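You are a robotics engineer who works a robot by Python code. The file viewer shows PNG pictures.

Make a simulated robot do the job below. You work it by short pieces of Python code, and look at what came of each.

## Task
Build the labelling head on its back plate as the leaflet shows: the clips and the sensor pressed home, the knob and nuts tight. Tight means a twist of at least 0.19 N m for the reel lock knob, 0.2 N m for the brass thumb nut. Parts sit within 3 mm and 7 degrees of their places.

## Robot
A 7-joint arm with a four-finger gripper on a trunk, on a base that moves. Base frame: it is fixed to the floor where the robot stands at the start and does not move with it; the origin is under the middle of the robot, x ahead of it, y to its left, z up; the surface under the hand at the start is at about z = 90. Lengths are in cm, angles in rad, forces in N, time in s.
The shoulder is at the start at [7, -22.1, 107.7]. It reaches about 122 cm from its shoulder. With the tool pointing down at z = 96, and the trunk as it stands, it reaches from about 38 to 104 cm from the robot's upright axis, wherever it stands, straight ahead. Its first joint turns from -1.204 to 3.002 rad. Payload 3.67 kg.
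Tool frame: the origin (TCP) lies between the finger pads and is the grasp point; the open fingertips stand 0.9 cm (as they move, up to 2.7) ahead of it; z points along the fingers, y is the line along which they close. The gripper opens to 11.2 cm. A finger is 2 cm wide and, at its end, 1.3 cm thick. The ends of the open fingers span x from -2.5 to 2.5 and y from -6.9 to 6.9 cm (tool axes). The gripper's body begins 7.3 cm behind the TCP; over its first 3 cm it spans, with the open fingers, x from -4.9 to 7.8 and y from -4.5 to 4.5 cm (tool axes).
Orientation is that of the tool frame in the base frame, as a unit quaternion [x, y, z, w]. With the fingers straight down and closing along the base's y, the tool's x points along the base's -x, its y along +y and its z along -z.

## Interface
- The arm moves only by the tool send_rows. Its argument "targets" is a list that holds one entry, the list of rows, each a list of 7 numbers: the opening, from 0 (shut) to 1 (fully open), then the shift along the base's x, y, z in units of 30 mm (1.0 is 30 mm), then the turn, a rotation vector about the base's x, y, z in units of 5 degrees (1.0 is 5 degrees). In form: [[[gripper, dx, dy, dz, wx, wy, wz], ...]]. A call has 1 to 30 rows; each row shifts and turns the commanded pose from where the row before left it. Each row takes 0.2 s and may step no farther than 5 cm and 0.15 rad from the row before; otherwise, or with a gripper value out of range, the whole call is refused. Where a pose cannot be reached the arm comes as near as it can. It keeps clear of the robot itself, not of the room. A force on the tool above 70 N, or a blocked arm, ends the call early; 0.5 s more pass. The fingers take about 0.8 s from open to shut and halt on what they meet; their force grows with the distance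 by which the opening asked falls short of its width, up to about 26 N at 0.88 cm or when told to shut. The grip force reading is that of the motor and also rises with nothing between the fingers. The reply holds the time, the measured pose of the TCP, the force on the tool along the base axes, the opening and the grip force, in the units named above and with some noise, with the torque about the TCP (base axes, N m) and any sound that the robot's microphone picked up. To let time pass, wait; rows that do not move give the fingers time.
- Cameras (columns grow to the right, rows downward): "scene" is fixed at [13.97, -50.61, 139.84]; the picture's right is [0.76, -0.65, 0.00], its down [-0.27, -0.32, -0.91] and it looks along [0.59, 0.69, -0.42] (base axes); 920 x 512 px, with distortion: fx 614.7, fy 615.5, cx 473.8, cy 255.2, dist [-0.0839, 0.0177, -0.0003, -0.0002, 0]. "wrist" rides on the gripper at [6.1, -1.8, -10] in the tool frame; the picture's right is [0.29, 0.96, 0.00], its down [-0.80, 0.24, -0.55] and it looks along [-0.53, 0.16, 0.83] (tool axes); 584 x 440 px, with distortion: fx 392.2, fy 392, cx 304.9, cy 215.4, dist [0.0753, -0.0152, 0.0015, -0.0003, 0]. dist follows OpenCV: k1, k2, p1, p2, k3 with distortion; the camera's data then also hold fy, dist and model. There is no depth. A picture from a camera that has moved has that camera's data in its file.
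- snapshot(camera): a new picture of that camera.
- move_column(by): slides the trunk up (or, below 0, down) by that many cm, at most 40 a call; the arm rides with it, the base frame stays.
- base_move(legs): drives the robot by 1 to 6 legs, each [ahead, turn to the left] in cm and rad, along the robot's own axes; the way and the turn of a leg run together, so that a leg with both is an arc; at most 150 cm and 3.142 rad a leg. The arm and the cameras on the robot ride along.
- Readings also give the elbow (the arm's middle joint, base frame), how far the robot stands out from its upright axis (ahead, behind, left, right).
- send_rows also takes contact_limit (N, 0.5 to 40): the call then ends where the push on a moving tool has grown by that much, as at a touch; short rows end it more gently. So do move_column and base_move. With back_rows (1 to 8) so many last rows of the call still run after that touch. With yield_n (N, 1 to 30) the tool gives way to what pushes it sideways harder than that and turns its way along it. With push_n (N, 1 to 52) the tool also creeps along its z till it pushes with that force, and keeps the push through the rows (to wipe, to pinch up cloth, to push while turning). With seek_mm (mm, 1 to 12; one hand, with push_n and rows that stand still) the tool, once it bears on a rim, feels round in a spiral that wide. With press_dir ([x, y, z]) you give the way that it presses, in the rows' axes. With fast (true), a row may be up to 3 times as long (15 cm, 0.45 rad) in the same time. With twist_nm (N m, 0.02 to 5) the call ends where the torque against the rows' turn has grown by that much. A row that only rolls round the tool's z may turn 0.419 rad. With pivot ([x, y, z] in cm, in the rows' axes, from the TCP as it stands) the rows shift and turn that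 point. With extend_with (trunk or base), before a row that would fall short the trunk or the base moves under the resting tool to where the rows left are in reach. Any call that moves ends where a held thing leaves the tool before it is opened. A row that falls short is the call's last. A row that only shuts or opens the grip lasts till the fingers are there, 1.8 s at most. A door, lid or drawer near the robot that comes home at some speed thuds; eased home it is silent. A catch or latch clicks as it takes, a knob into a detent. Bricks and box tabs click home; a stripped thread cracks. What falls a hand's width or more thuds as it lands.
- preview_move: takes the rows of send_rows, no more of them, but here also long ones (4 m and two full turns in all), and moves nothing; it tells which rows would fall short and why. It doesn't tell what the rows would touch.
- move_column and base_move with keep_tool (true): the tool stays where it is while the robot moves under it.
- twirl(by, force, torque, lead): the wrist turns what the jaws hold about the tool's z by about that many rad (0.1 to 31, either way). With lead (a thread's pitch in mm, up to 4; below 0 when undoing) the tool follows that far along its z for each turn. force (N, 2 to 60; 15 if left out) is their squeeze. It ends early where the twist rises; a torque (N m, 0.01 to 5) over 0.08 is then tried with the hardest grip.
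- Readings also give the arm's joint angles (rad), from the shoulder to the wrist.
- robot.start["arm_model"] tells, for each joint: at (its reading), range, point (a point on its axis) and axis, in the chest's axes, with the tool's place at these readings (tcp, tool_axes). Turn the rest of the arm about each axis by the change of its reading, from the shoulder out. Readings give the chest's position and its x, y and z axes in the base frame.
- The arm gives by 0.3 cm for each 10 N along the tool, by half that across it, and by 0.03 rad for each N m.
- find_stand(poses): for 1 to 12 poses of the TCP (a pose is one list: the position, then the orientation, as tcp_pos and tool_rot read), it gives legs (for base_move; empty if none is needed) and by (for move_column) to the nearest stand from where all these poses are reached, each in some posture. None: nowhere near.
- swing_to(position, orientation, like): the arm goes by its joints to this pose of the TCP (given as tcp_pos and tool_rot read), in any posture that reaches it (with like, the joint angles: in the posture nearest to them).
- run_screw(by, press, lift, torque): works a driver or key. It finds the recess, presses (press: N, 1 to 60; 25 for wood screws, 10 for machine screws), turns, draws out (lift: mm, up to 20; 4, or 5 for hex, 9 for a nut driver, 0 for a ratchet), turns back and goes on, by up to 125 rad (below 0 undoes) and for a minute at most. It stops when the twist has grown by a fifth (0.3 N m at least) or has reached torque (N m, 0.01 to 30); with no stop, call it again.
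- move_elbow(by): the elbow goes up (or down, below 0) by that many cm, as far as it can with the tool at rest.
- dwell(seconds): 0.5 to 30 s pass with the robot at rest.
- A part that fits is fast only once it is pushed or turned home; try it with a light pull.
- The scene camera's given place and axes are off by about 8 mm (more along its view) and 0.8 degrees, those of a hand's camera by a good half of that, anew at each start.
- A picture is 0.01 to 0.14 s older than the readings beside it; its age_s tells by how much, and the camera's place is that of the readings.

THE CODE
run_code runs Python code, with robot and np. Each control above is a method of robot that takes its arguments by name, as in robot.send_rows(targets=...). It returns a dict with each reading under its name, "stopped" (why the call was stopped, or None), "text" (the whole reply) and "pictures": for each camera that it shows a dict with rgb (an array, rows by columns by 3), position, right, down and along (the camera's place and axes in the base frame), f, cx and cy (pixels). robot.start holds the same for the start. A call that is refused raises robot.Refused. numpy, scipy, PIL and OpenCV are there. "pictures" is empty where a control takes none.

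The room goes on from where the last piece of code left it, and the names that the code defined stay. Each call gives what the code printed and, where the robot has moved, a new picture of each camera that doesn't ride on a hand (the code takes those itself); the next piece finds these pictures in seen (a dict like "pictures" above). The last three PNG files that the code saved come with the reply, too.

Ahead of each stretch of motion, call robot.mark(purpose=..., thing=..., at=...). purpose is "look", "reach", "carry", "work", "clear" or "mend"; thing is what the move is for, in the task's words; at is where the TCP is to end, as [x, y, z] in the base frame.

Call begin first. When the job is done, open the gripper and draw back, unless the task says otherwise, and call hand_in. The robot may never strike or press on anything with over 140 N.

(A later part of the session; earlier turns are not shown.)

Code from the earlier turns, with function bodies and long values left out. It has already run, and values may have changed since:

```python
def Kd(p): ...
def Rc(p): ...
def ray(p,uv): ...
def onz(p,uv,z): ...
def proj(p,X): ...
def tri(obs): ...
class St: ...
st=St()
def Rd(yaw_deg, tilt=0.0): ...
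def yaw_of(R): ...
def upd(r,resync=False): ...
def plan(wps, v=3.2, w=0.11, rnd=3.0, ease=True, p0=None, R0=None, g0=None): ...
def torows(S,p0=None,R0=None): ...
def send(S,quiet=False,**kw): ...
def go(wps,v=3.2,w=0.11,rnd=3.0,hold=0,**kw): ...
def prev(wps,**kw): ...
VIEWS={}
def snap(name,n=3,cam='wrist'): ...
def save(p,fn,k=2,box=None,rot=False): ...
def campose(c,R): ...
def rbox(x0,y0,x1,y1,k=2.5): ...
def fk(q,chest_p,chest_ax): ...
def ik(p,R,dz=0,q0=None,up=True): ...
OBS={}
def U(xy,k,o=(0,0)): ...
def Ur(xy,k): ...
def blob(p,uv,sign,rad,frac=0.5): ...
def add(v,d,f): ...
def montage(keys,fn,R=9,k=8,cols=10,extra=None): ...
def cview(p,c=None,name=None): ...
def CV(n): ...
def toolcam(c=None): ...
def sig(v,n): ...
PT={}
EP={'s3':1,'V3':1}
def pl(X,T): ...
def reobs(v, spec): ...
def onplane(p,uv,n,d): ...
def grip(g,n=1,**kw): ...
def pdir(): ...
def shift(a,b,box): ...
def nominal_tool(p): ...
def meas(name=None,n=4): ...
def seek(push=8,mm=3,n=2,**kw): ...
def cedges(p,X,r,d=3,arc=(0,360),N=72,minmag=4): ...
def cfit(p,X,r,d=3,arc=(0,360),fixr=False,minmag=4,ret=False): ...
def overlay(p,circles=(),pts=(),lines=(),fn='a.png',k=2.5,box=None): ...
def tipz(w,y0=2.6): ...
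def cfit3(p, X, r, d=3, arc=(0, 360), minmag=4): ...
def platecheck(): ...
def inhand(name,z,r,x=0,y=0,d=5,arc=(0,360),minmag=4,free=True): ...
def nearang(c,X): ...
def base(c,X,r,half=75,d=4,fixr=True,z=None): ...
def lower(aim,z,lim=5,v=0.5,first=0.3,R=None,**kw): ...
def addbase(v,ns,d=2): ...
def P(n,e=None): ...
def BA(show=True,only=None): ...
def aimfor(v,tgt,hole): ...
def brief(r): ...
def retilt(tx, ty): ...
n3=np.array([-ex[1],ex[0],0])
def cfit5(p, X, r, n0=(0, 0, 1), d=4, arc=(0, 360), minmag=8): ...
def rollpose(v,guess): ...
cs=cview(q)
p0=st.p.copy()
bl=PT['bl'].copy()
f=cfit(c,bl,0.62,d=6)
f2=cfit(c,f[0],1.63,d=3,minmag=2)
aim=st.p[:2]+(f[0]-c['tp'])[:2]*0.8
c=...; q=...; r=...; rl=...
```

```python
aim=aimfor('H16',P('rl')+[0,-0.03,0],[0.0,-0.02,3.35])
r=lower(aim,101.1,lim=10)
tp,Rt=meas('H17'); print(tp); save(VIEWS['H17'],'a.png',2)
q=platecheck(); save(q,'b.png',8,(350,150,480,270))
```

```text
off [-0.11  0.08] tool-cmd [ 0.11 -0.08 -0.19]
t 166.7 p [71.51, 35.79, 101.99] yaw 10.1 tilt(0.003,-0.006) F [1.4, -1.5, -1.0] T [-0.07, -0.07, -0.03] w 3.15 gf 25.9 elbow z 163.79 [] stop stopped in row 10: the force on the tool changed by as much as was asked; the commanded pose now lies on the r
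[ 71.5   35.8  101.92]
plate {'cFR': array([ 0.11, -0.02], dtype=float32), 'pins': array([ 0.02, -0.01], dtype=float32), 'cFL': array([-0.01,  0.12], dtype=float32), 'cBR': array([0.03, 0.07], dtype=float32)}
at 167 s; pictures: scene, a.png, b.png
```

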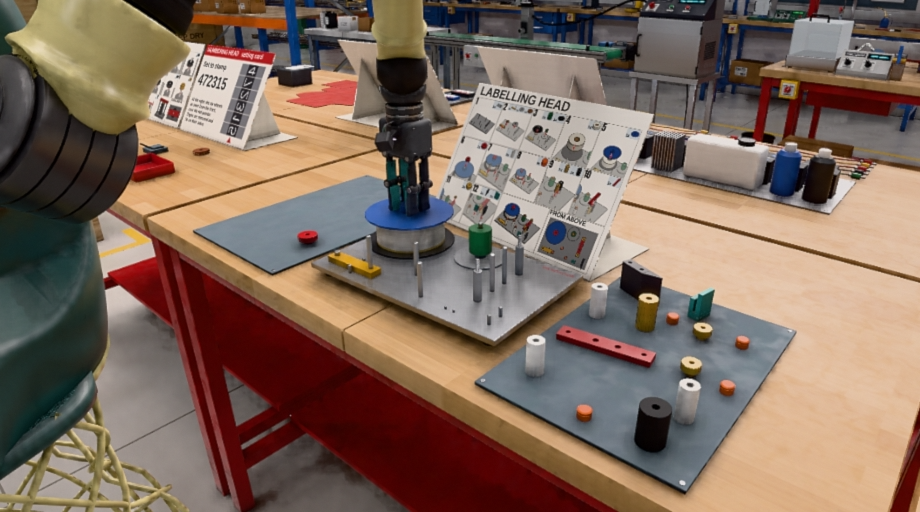

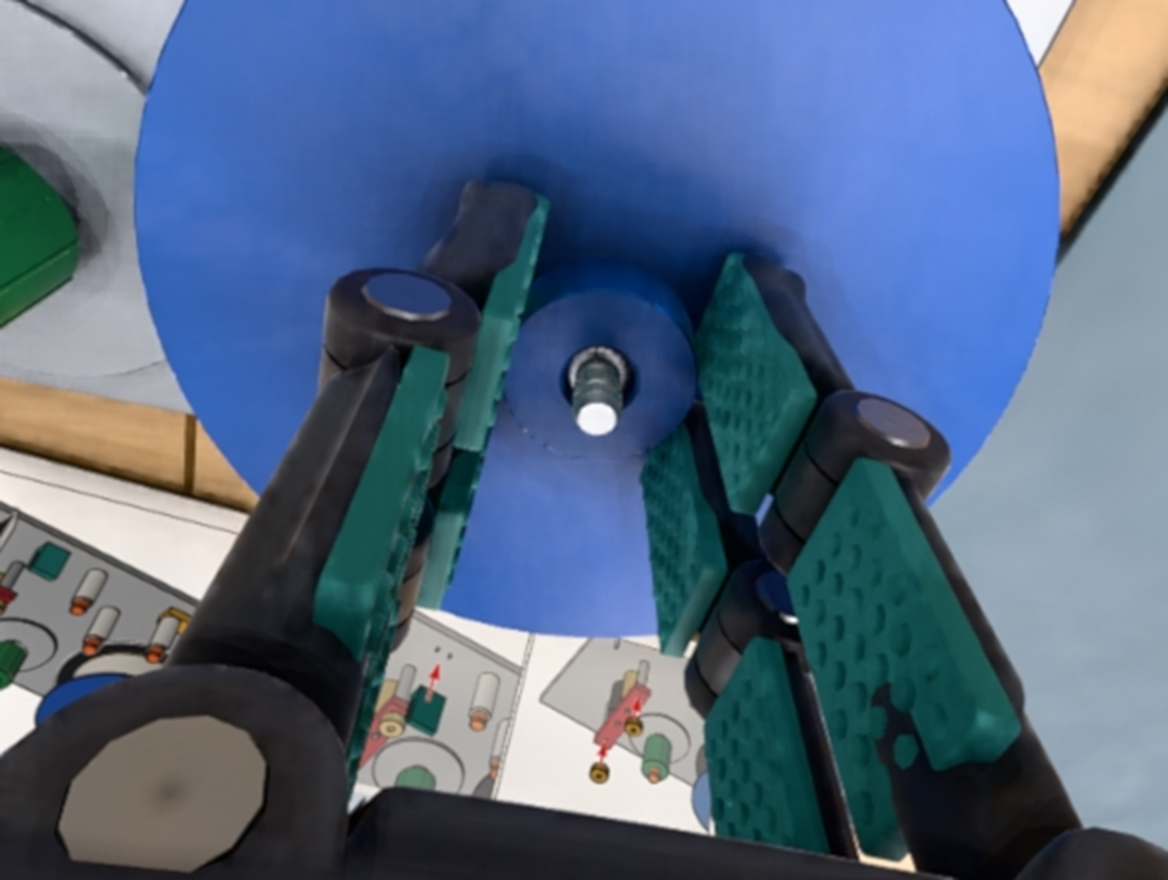

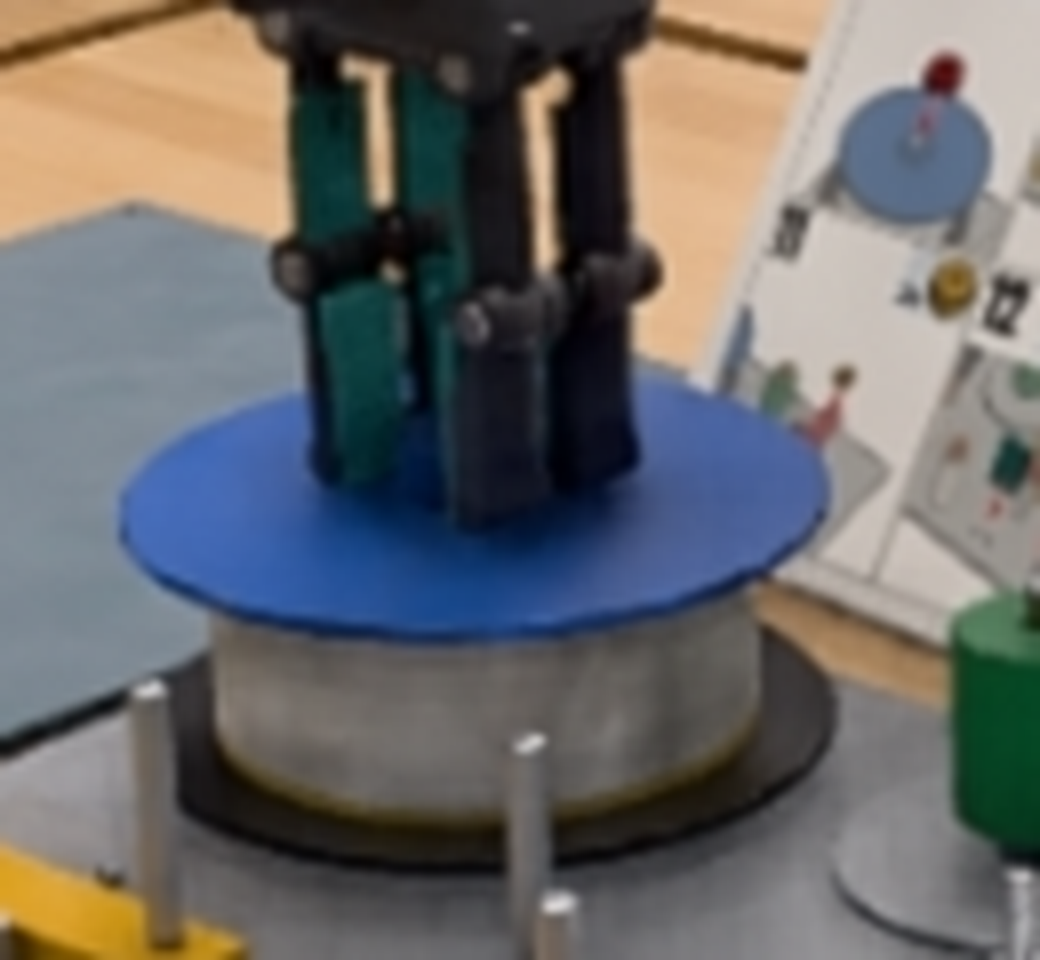

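```python
p0=st.p.copy(); kn=PT['kn'].copy(); print(kn)
robot.mark(purpose='clear',thing='blue outer flange',at=[float(p0[0]),float(p0[1]),106.])
r=grip(0.40,1)
robot.mark(purpose='reach',thing='reel lock knob',at=[float(kn[0]),float(kn[1]),93.7])
r=go([(np.r_[p0[:2],106.5],None,0.42),(np.r_[kn[:2]+[1.5,-2],104.5],Rd(85),0.46),(np.r_[kn[:2],100],Rd(100),0.46),(np.r_[kn[:2],97.0],None,0.46)],v=3.0,w=0.14,rnd=1.5,hold=2)
print(r['text'].split('\n')[8:11])
p=snap('V15',6); EP['V15']=1; c=CV('V15'); f=cfit(c,kn,0.46,d=6); f2=cfit(c,f[0],1.87,d=3); print(f,f2,c['tp'],st.p); overlay(c,[(f[0],f[1]),(f2[0],f2[1])],k=2)
q=platecheck(); cs=cview(q); rl=P('rl'); overlay(cs,[(np.r_[rl[:2],98.57],8.0),(np.r_[rl[:2],100.02],1.63)],[rl],k=8,box=(350,170,480,270),fn='b.png')
save(VIEWS['H6'],'c.png',10,(255,320,335,420))
```

```text
[58.81 52.67 92.19]
t 167.5 p [71.29, 35.83, 101.98] yaw 10.1 tilt(0.003,-0.006) F [0.0, -1.1, 0.3] T [0.0, -0.03, -0.01] w 4.49 gf 0.1 elbow z 163.72 ['mean force: [0.9, -1.15, 0.12]'] stop 
t 171.2 p [58.55, 52.77, 97.04] yaw 100.0 tilt(0.003,0.000) F [0.0, -0.2, -0.3] T [-0.01, -0.01, -0.01] w 5.12 gf 0.0 elbow z 157.13 ['mean force: [-0.1, -0.04, -0.3]'] stop 
['joint angles: [2.299, 0.246, 0.532, 2.112, -1.107, -0.621, -0.049]', 'elbow: [58.89, 23.15, 157.13]', "joints allow a turn about the tool's z of: [3.316, -3.142]"]
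(array([58.79, 52.9 , 92.19]), 0.479, 0.12, 72) (array([58.79, 52.87, 92.19]), 1.903, 0.3, 72) [58.63 52.82 96.97] [58.81 52.67 97.  ]
plate {'cFR': array([ 0.04, -0.01], dtype=float32), 'pins': array([0.02, 0.01], dtype=float32), 'cFL': array([ 0.11, -0.01], dtype=float32), 'cBR': array([ 0.04, -0.01], dtype=float32)}
at 171 s; pictures: scene, a.png, b.png, c.png
```

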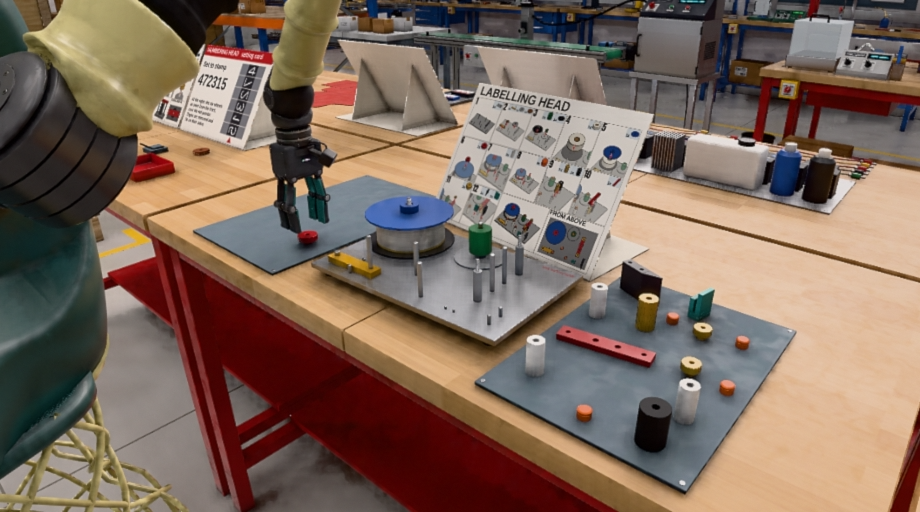

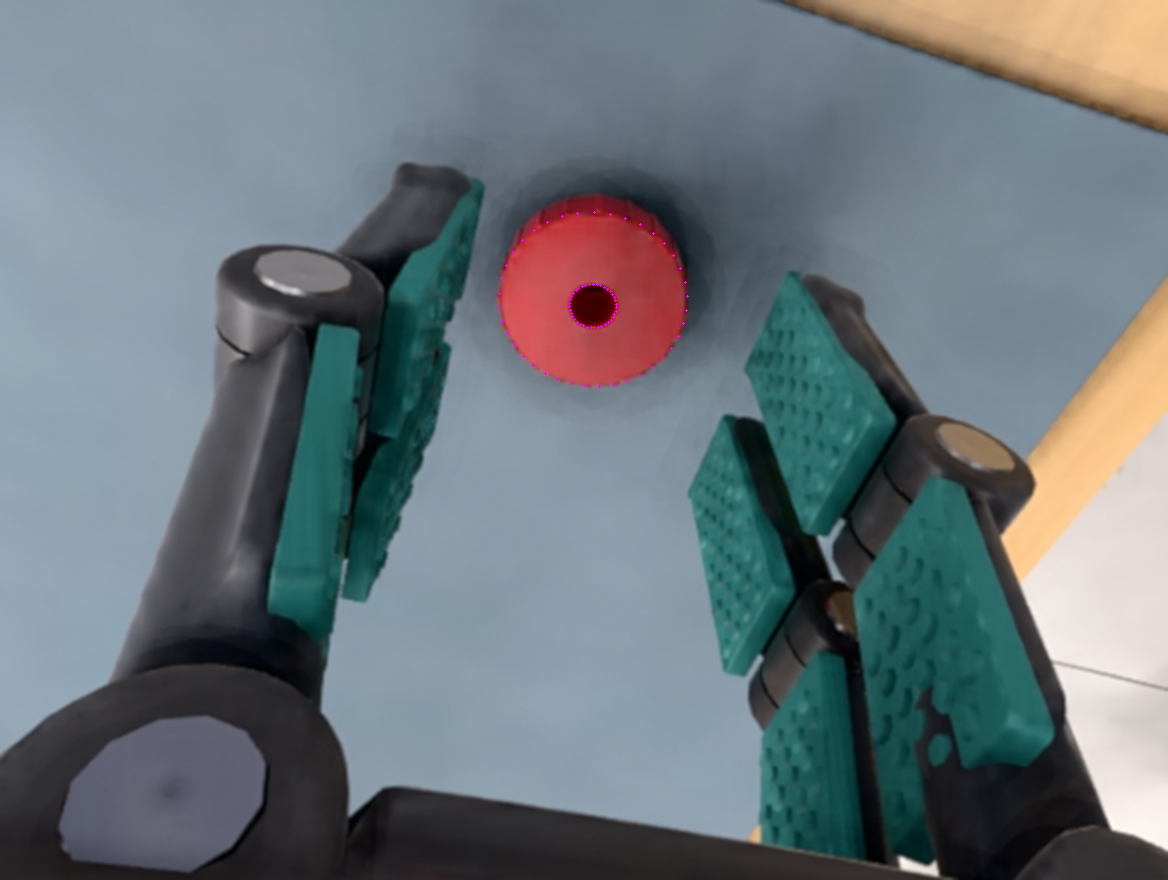

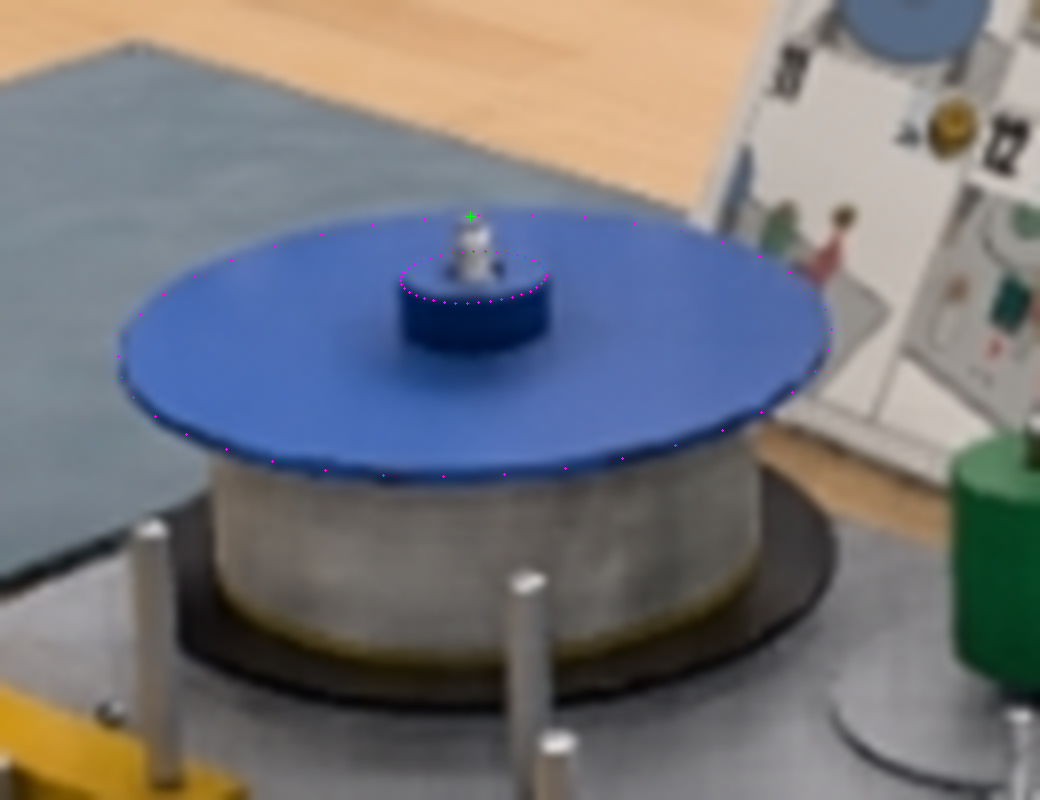

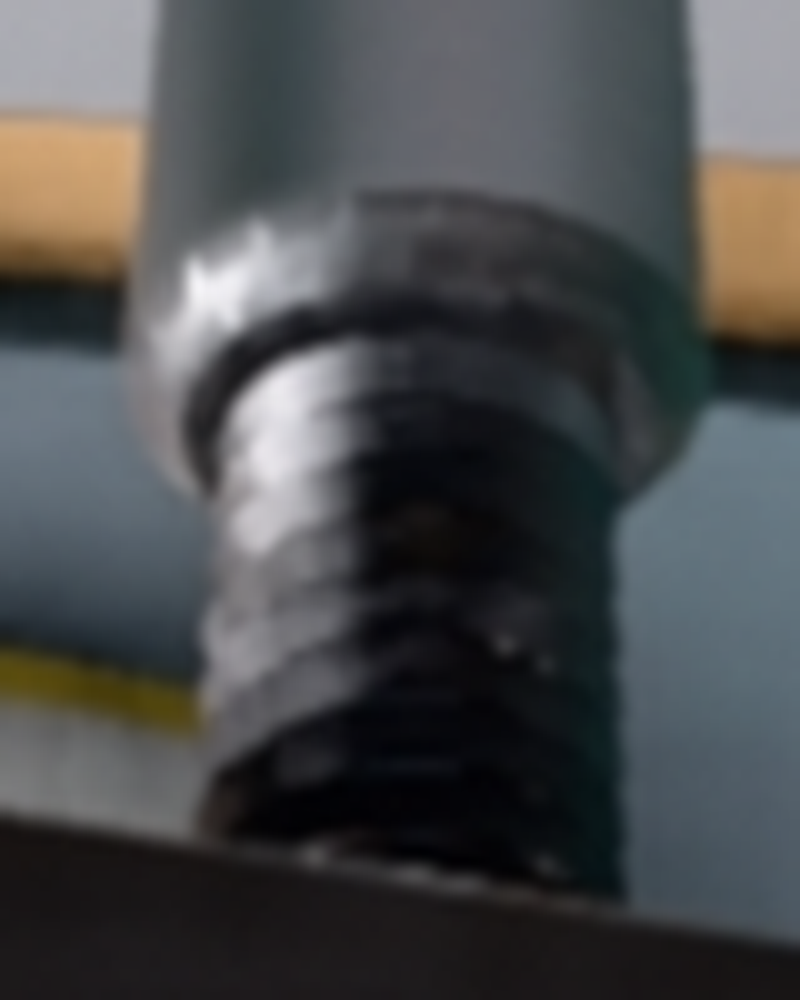

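```python
OBS['V15','kn']=proj(c,f[0])
aim=st.p[:2]+(f[0]-c['tp'])[:2]*0.8
r=go([(np.r_[aim,95.3],Rd(100),0.46),(np.r_[aim,93.6],None,0.46)],v=1.4,rnd=0.7)
r=grip(0.0,2); p=snap('G10',4); EP['G10']=1; c=CV('G10'); print(c['tp']); print(inhand('G10',1.45,0.47,free=False),inhand('G10',1.45,1.89,d=3))
if 3.3<r['width']<3.9:
    rl=P('rl'); robot.mark(purpose='carry',thing='reel lock knob',at=[float(rl[0]),float(rl[1]),104.6])
    r=go([(np.r_[st.p[:2],103],None,0),(np.r_[rl[:2]+[-4,5],107],Rd(150),0),(np.r_[rl[:2],106.8],Rd(165),0),(np.r_[rl[:2],105.3],None,0)],v=3.0,w=0.14,rnd=1.5,hold=2)
    print(r['text'].split('\n')[8:11])
    tp,Rt=meas('H18',6); print(inhand('H18',1.45,0.47,free=False),tp)
    q=platecheck(); overlay(cview(q),[(np.r_[rl[:2],tp[2]-1.45],1.89)],k=8,box=(350,150,480,270),fn='b.png')
    c=CV('H18'); overlay(c,[(np.r_[rl[:2],98.57],8.0),(np.r_[rl[:2],100.05],1.63)],[P(n) for n in ('rl','rw','pv','stb','stf','i2')])
```

```text
t 172.4 p [58.86, 52.77, 93.63] yaw 100.0 tilt(0.003,0.000) F [-0.7, -0.1, 0.2] T [-0.03, 0.01, -0.02] w 5.12 gf 0.1 elbow z 155.4 [] stop 
t 173.4 p [58.9, 52.79, 93.61] yaw 100.0 tilt(0.003,0.000) F [-0.1, 0.2, 0.4] T [0.0, 0.01, -0.04] w 3.54 gf 25.4 elbow z 155.64 ['mean force: [0.08, -0.06, 0.49]'] stop 
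[58.88 52.74 93.61]
(array([-0.07,  0.02,  1.45]), 0.49, 0.15, 72) (array([-0.06, -0.  ,  1.48]), 0.56, 72)
t 176.9 p [71.45, 35.88, 105.37] yaw 165.1 tilt(-0.006,0.003) F [-1.2, 0.4, -0.1] T [0.03, -0.02, 0.02] w 3.54 gf 26.2 elbow z 151.07 ['mean force: [0.07, 0.06, -0.45]'] stop 
['joint angles: [2.388, 0.798, 0.559, 2.07, -1.206, -1.035, -1.529]', 'elbow: [59.4, -4.46, 151.07]', "joints allow a turn about the tool's z of: [5.934, -1.571]"]
(array([-0.02, -0.  ,  1.45]), 0.432, 0.1, 72) [ 71.49  35.88 105.4 ]
plate {'cFR': array([0.04, 0.02], dtype=float32), 'pins': array([-0.03,  0.07], dtype=float32), 'cFL': array([-0.19,  0.11], dtype=float32), 'cBR': array([0.11, 0.01], dtype=float32)}
at 177 s; pictures: scene, b.png, a.png
```

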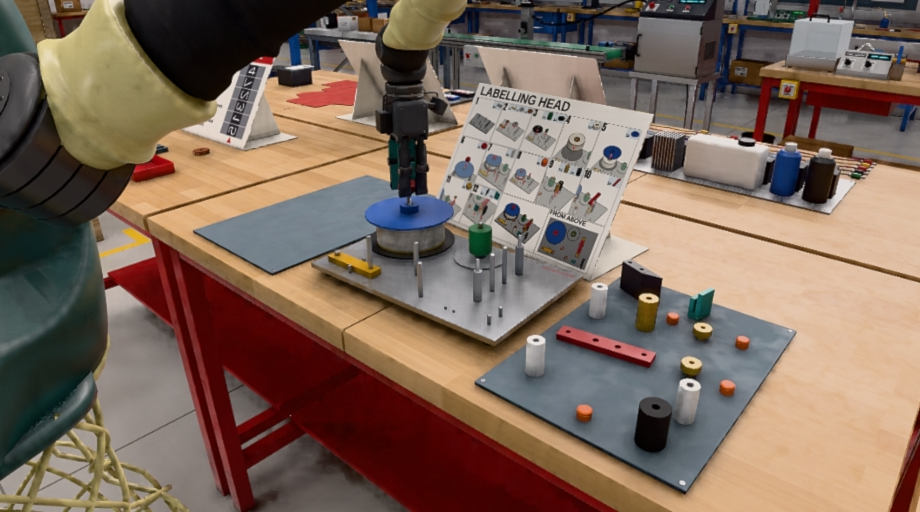

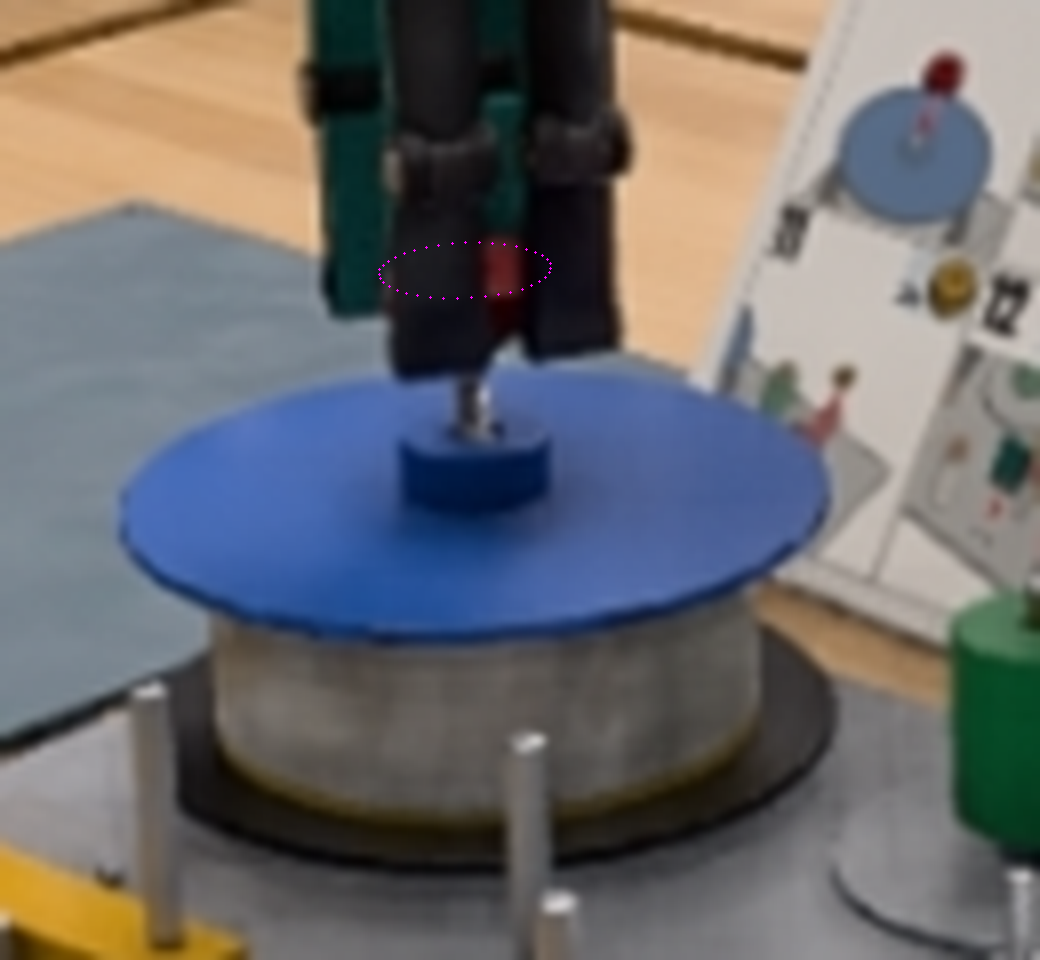

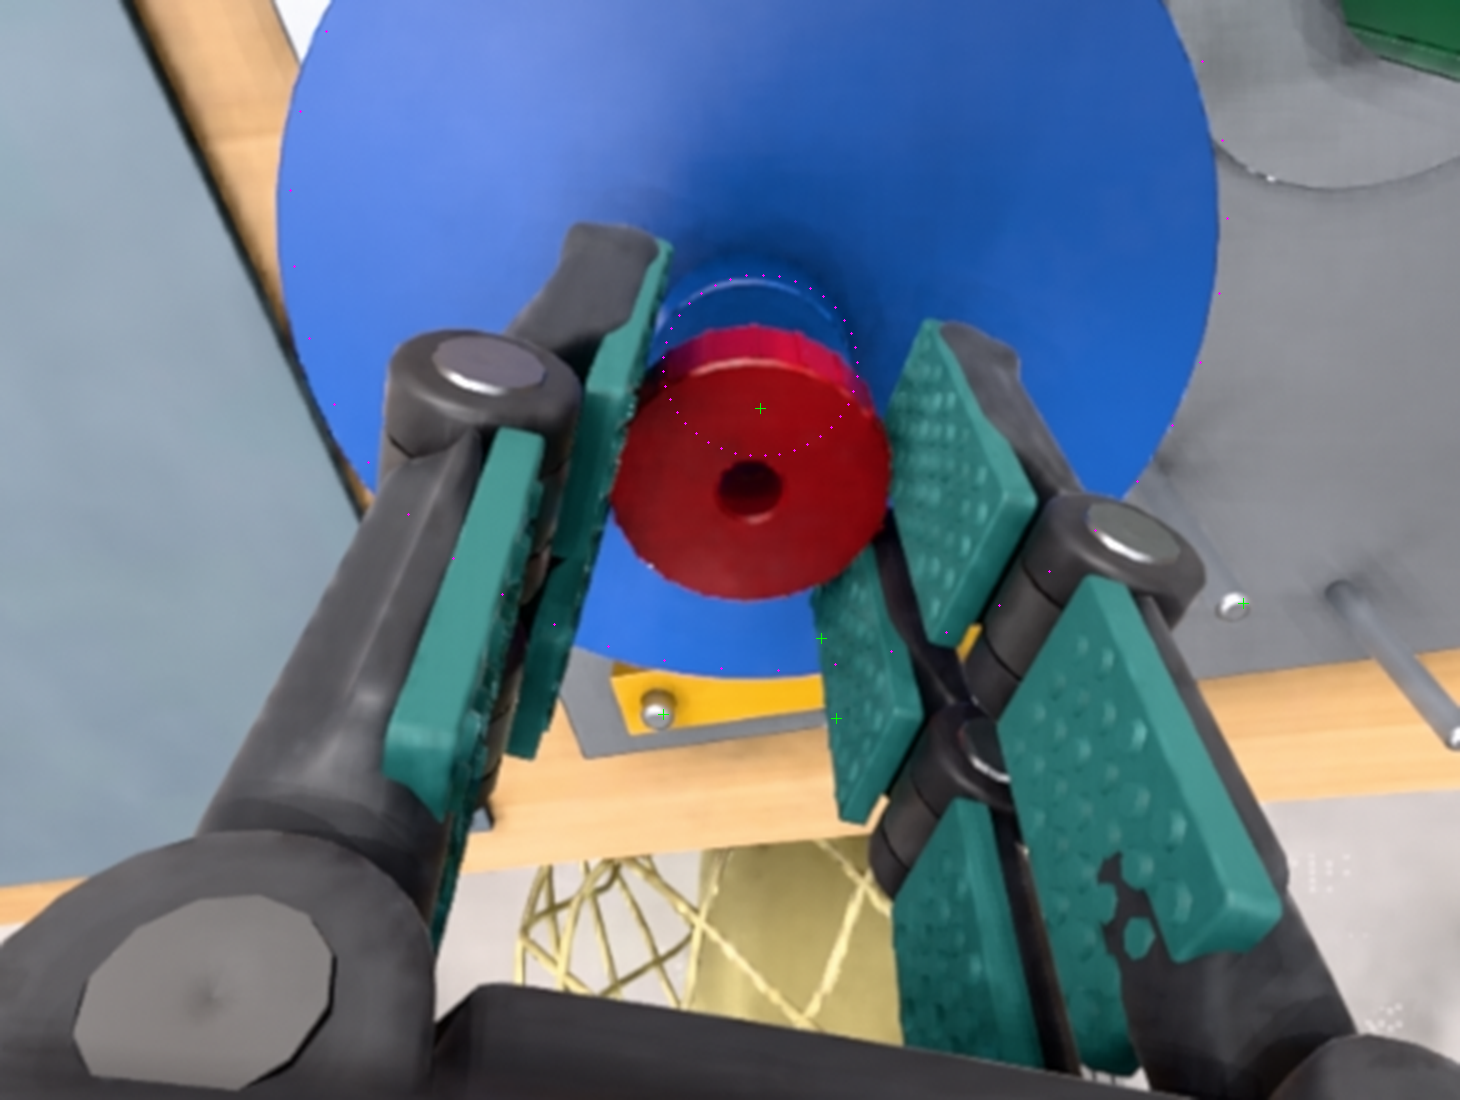

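```python
add('H18',dict(pv=(657,715,1,5),i2=(1233,606,1,6),cFL=(585,757)),lambda x:U(x,2.5))
BA(only=['H18']); c=CV('H18'); rl=P('rl')
fl=cfit3(c,np.r_[rl[:2],98.57],8.0,d=6); print('flange-rl',fl[0]-rl,fl[1:]); bo=cfit(c,np.r_[rl[:2],100.1],1.6,d=4,arc=(-60,60),fixr=True); print('boss-rl',bo[0]-rl)
print(inhand('H18',1.45,1.89,d=3))
aim=aimfor('H18',(rl+fl[0])/2,[-0.03,0,3.15])
```

```text
cost 71.4 n 315 wt [ 0.42 -0.06  0.04] [0.03 0.03 0.07] wr [-0.5  -0.09  0.07] [0.06 0.07 0.07] T {1: (array([ 0.87, -1.16]), 1.73)}
H18 [-0.03 -0.21  0.04] [-0.03  0.01  0.03]
cFL [53.75 40.78 92.18] [0.06 0.07 0.06] H18(0.5,-0.4) H4(0.1,-0.3) H5(-0.1,0.0) V1(0.3,-0.1) V5b(0.0,0.3) s2(0.1,-0.9) s3(-0.1,-0.7)
i2 [65.27 25.02 98.07] [0.04 0.05 0.07] H13_b(0.1,0.5) H18(0.1,-0.0) V1(-0.4,-0.5) V1_b(0.0,0.1) V2(0.3,0.0) s2(-0.1,0.0) s3(-0.3,-0.1)
pv [57.67 38.22 94.09] [0.05 0.06 0.07] H13(0.1,-0.2) H18(0.0,0.5) H3(-0.2,-0.2) H4(-0.3,0.2) H5(0.2,0.2) V1(-0.0,-0.0) V1_b(-0.1,0.3) s2(0.2,0.6) s3(0.1,0.4)
flange-rl [-0.14 -0.05 -2.67] (0.15, 43)
boss-rl [-0.16 -0.05 -1.36]
(array([-0.05,  0.  ,  1.48]), 0.54, 72)
off [-0.06  0.04] tool-cmd [ 0.04 -0.07  0.13]
at 177 s; pictures: none, as the robot has not moved
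```

```python
r=lower(aim,103.2,lim=5,v=0.2,first=0.1)
tp,Rt=meas('H19',6); print(tp,'knob bottom',tp[2]-3.15); c=CV('H19'); print('flange-tool',cfit(c,np.r_[rl[:2],98.7],8.0,d=6,fixr=True)[0]-tp); save(c,'a.png',2)
```

```text
t 179.1 p [71.41, 35.76, 104.02] yaw 165.1 tilt(-0.004,-0.003) F [0.1, -1.1, -0.1] T [-0.05, 0.01, 0.0] w 3.54 gf 25.1 elbow z 150.58 [] stop stopped in row 8: the force on the tool changed by as much as was asked; the commanded pose now lies on the ro
[ 71.45  35.75 104.  ] knob bottom 100.84758441921207
flange-tool [-0.08  0.02 -5.3 ]
at 179 s; pictures: scene, a.png
```

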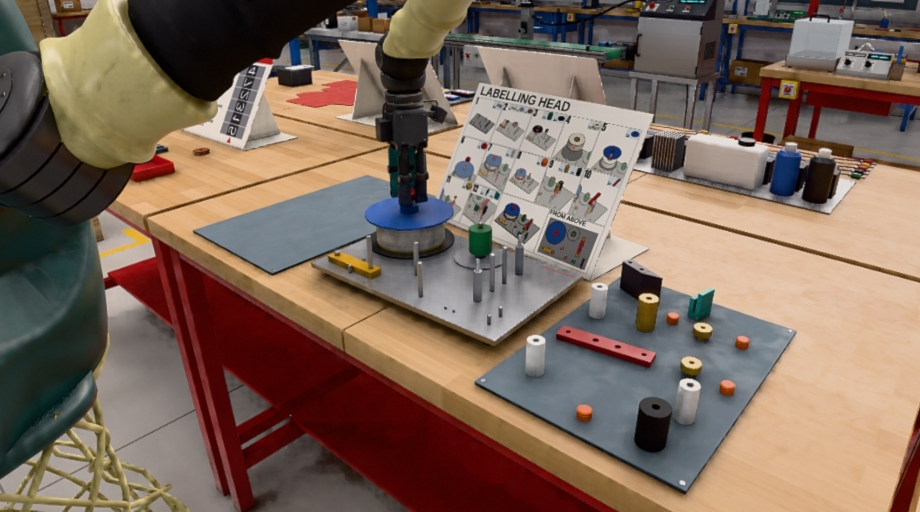

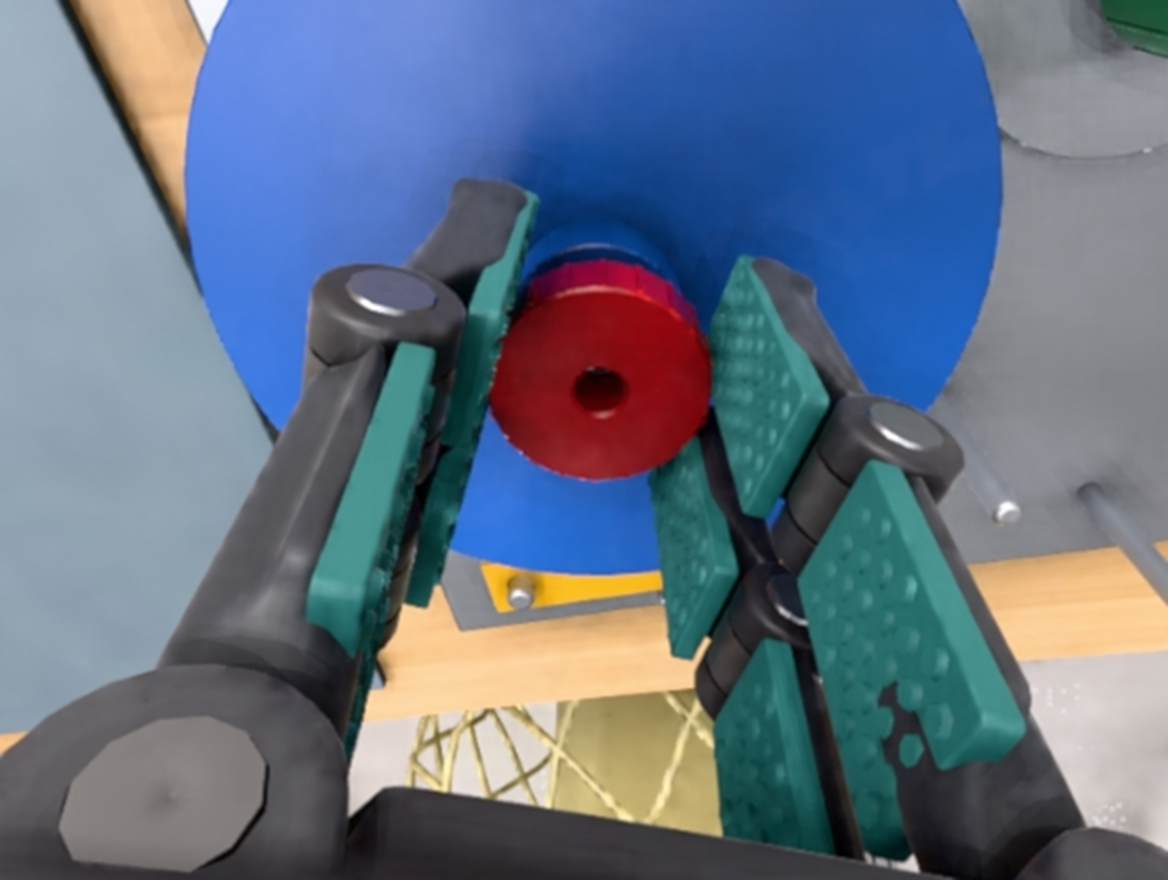

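```python
robot.mark(purpose='work',thing='reel lock knob',at=[float(aim[0]),float(aim[1]),103.3])
w_=-0.36/np.radians(5)
r=robot.send_rows(targets=[[[0,0,0,0,0,0,w_*k] for k in (0.5,)+(1,)*11+(0.5,)]],push_n=5,twist_nm=0.15); upd(r,True); print(r['text'])
tp,Rt=meas('H20',4); c=CV('H20'); print(tp,'flange',cfit3(c,np.r_[rl[:2],98.7],8.0,d=6)[0]-tp, 'before',cfit3(CV('H19'),np.r_[rl[:2],98.7],8.0,d=6)[0]-CV('H19')['tp'], inhand('H20',1.45,1.89,d=3)); save(c,'a.png',2)
```

```text
clock: 182.9
tcp_pos: [71.37, 35.7, 103.98]
tool_rot: [0.66, 0.752, -0.001, 0.001]
ft_force: [-1.6, -3.7, 2.5]
torque: [-0.05, 0.05, 0.04]
width: 3.54
grasp_force: 26.1
joint angles: [2.553, 0.021, -0.099, 2.075, 0.075, -0.478, 1.745]
elbow: [47.4, 28.11, 166.9]
joints allow a turn about the tool's z of: [1.396, -5.76]
trunk travel left (down, up): [-70.6, 13.4]
robot x, y, heading: [1.77, 31.5, 0.461]
stands out: [70.0, 28.0, 30.0, 32.8]
chest position: [1.84, 31.46, 125.69]
chest axes: [[0.8934, 0.4493, 0.0002], [-0.4493, 0.8934, 0.0003], [0.0, -0.0003, 1.0]]
[ 71.34  35.71 103.87] flange [-0.02 -0.01 -5.14] before [-0.03  0.05 -5.23] (array([-0.02, -0.01,  1.45]), 0.36, 72)
at 183 s; pictures: scene, a.png
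```

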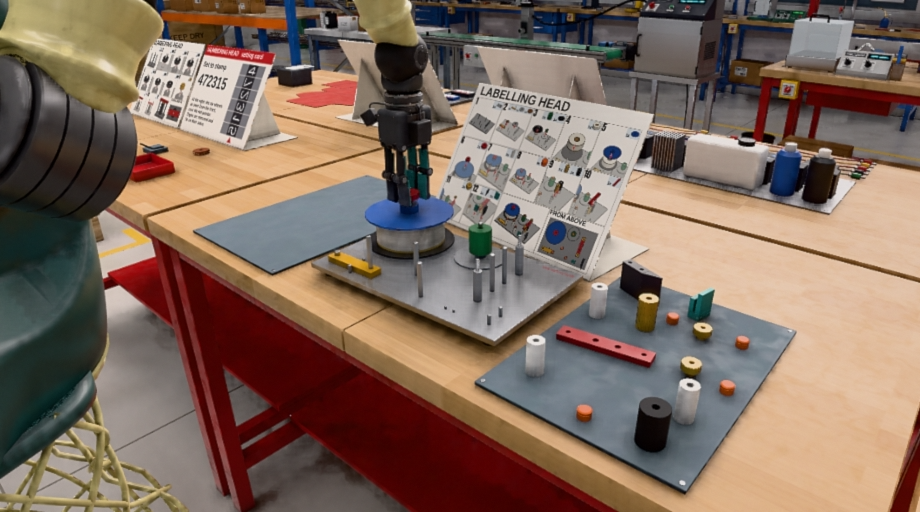

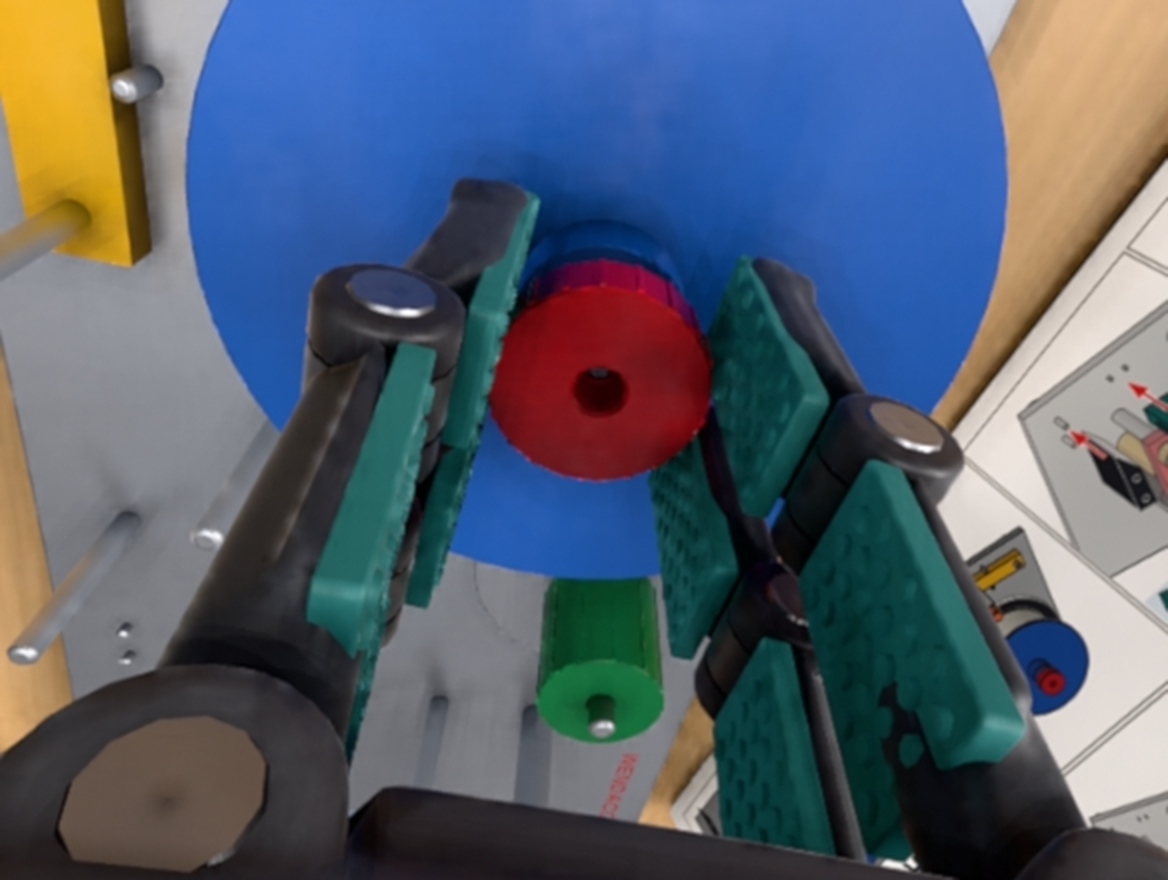

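```python
add('H20',dict(stb=(122,89,1,7),i2=(207,539,1,7),i1=(24,655,1,7),rw=(601,727,1,6),sl=(125,633),sr=(127,659)),lambda x:U(x,2))
r=robot.twirl(by=31,force=15,torque=0.28,lead=1.25); upd(r,True); print(r['text'])
tp,Rt=meas('H21',4); c=CV('H21'); fl=cfit3(c,np.r_[rl[:2],98.7],8.0,d=8); kk=cfit3(c,tp-[0,0,1.45],1.89,d=6); print(tp,'flange',fl,'knob',kk,'knob top above flange',kk[0][2]-fl[0][2]); save(c,'a.png',2)
q=platecheck(); save(q,'b.png',8,(350,150,480,270))
```

```text
clock: 244.8
tcp_pos: [71.37, 35.73, 103.52]
tool_rot: [0.949, 0.315, 0.002, -0.004]
ft_force: [-0.5, 0.2, -0.8]
mean force: [0.2, -0.05, -0.14]
torque: [-0.01, 0.01, 0.0]
width: 5.2
grasp_force: 0.1
joint angles: [2.519, -0.161, -0.229, 2.077, 0.55, -0.534, 2.386]
elbow: [44.09, 36.21, 165.56]
trunk travel left (down, up): [-70.5, 13.5]
robot x, y, heading: [1.77, 31.5, 0.461]
stands out: [72.3, 28.0, 30.0, 34.4]
chest position: [1.85, 31.51, 125.64]
chest axes: [[0.8933, 0.4494, -0.0002], [-0.4494, 0.8933, -0.0001], [0.0001, 0.0002, 1.0]]
fingers rolled: 16.755
strokes: 6
[ 71.42  35.8  103.49] flange (array([71.35, 35.76, 98.68]), 0.19, 48) knob (array([ 71.39,  35.75, 102.09]), 0.26, 72) knob top above flange 3.410365655074912
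plate {'cFR': array([-0.07, -0.04], dtype=float32), 'pins': array([ 0.06, -0.06], dtype=float32), 'cFL': array([-0.04,  0.12], dtype=float32), 'cBR': array([-0.1 ,  0.05], dtype=float32)}
at 245 s; pictures: scene, a.png, b.png
```

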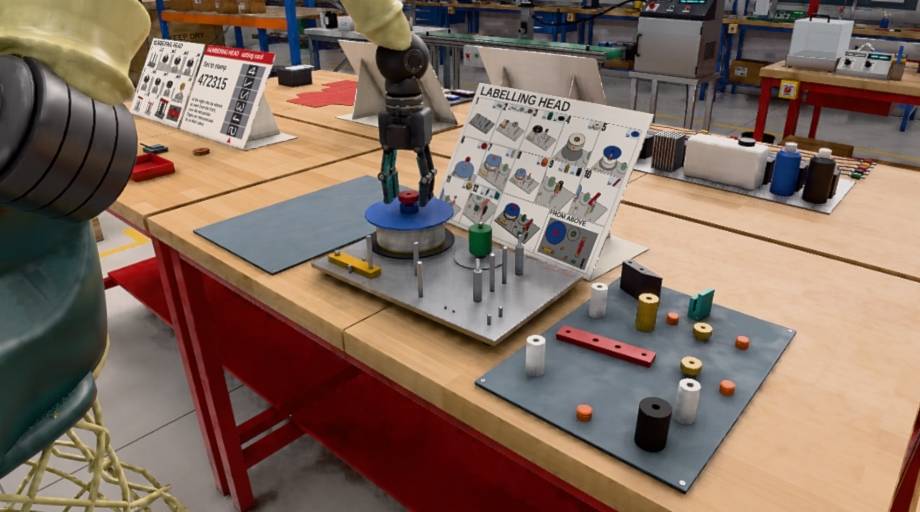

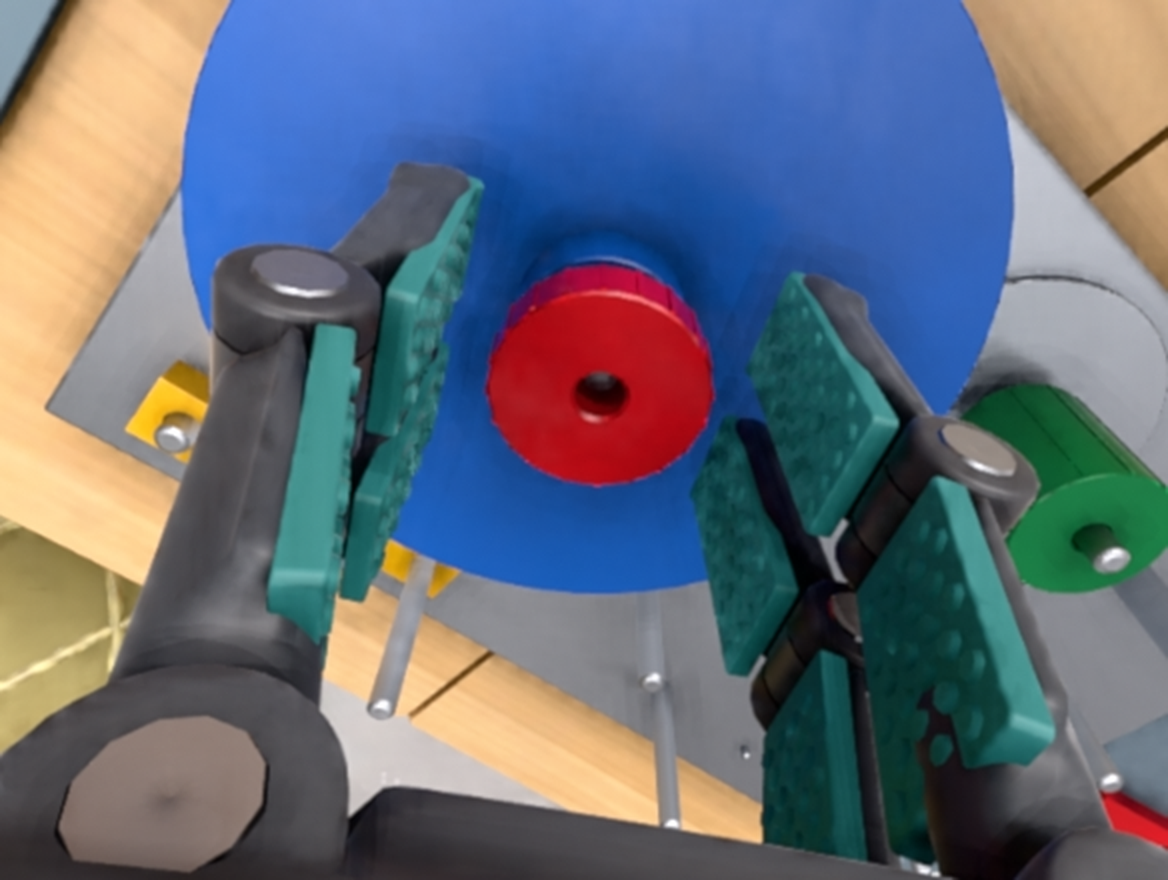

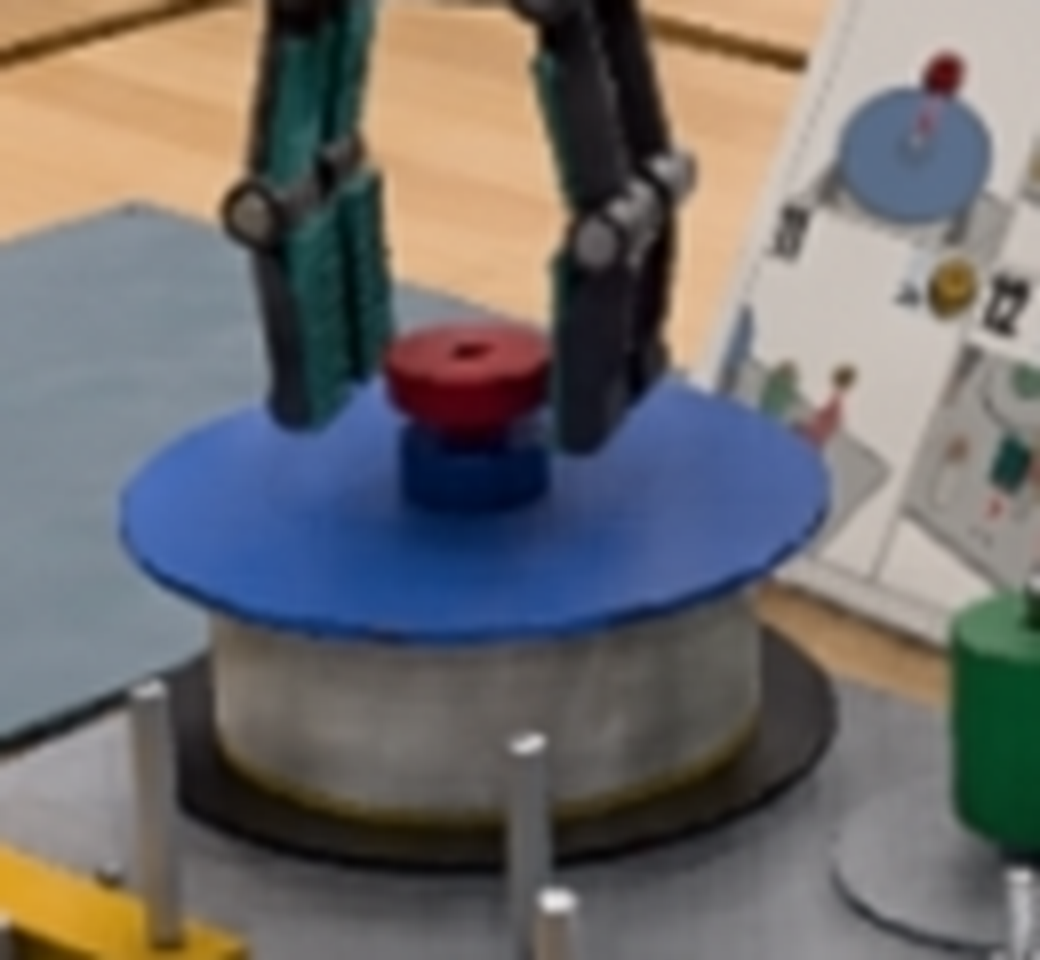

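```python
add('H21',dict(pv=(171,437,1,7),yp2=(380,709,1,7),i2=(651,682,1,6),rw=(1110,560,1,9),cFL=(47,409)),lambda x:U(x,2))
r=robot.twirl(by=20,force=15,torque=0.28,lead=1.25); upd(r,True); print(r['text'])
tp,Rt=meas('H22',4); c=CV('H22'); fl=cfit3(c,np.r_[rl[:2],98.7],8.0,d=8); kk=cfit3(c,tp-[0,0,1.45],1.89,d=6); print(tp,'flange',fl,'knob',kk,'knob top above flange',kk[0][2]-fl[0][2]); save(c,'a.png',2)
q=platecheck(); save(q,'b.png',8,(350,150,480,270))
```

```text
clock: 277.1
tcp_pos: [71.39, 35.62, 103.59]
tool_rot: [-0.27, 0.963, 0.0, 0.002]
ft_force: [0.9, 0.5, -0.7]
mean force: [0.14, -0.07, -0.5]
torque: [0.0, -0.01, -0.01]
width: 5.3
grasp_force: 0.1
joint angles: [2.512, 0.508, 0.248, 2.077, -0.939, -0.709, 0.627]
elbow: [55.53, 6.54, 160.64]
trunk travel left (down, up): [-70.5, 13.5]
robot x, y, heading: [1.77, 31.49, 0.461]
stands out: [71.0, 28.0, 30.0, 55.7]
chest position: [1.88, 31.46, 125.66]
chest axes: [[0.8933, 0.4494, -0.0002], [-0.4494, 0.8933, 0.0004], [0.0003, -0.0003, 1.0]]
fingers rolled: 4.119
strokes: 4
stopped: the twist at the wrist rose to the torque asked for
[ 71.4   35.67 103.48] flange (array([71.48, 35.68, 98.66]), 0.18, 45) knob (array([ 71.56,  35.72, 101.8 ]), 0.33, 72) knob top above flange 3.1421378827795934
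plate {'cFR': array([ 0.03, -0.05], dtype=float32), 'pins': array([0.07, 0.08], dtype=float32), 'cFL': array([-0.14,  0.13], dtype=float32), 'cBR': array([0.06, 0.08], dtype=float32)}
at 277 s; pictures: scene, a.png, b.png
```

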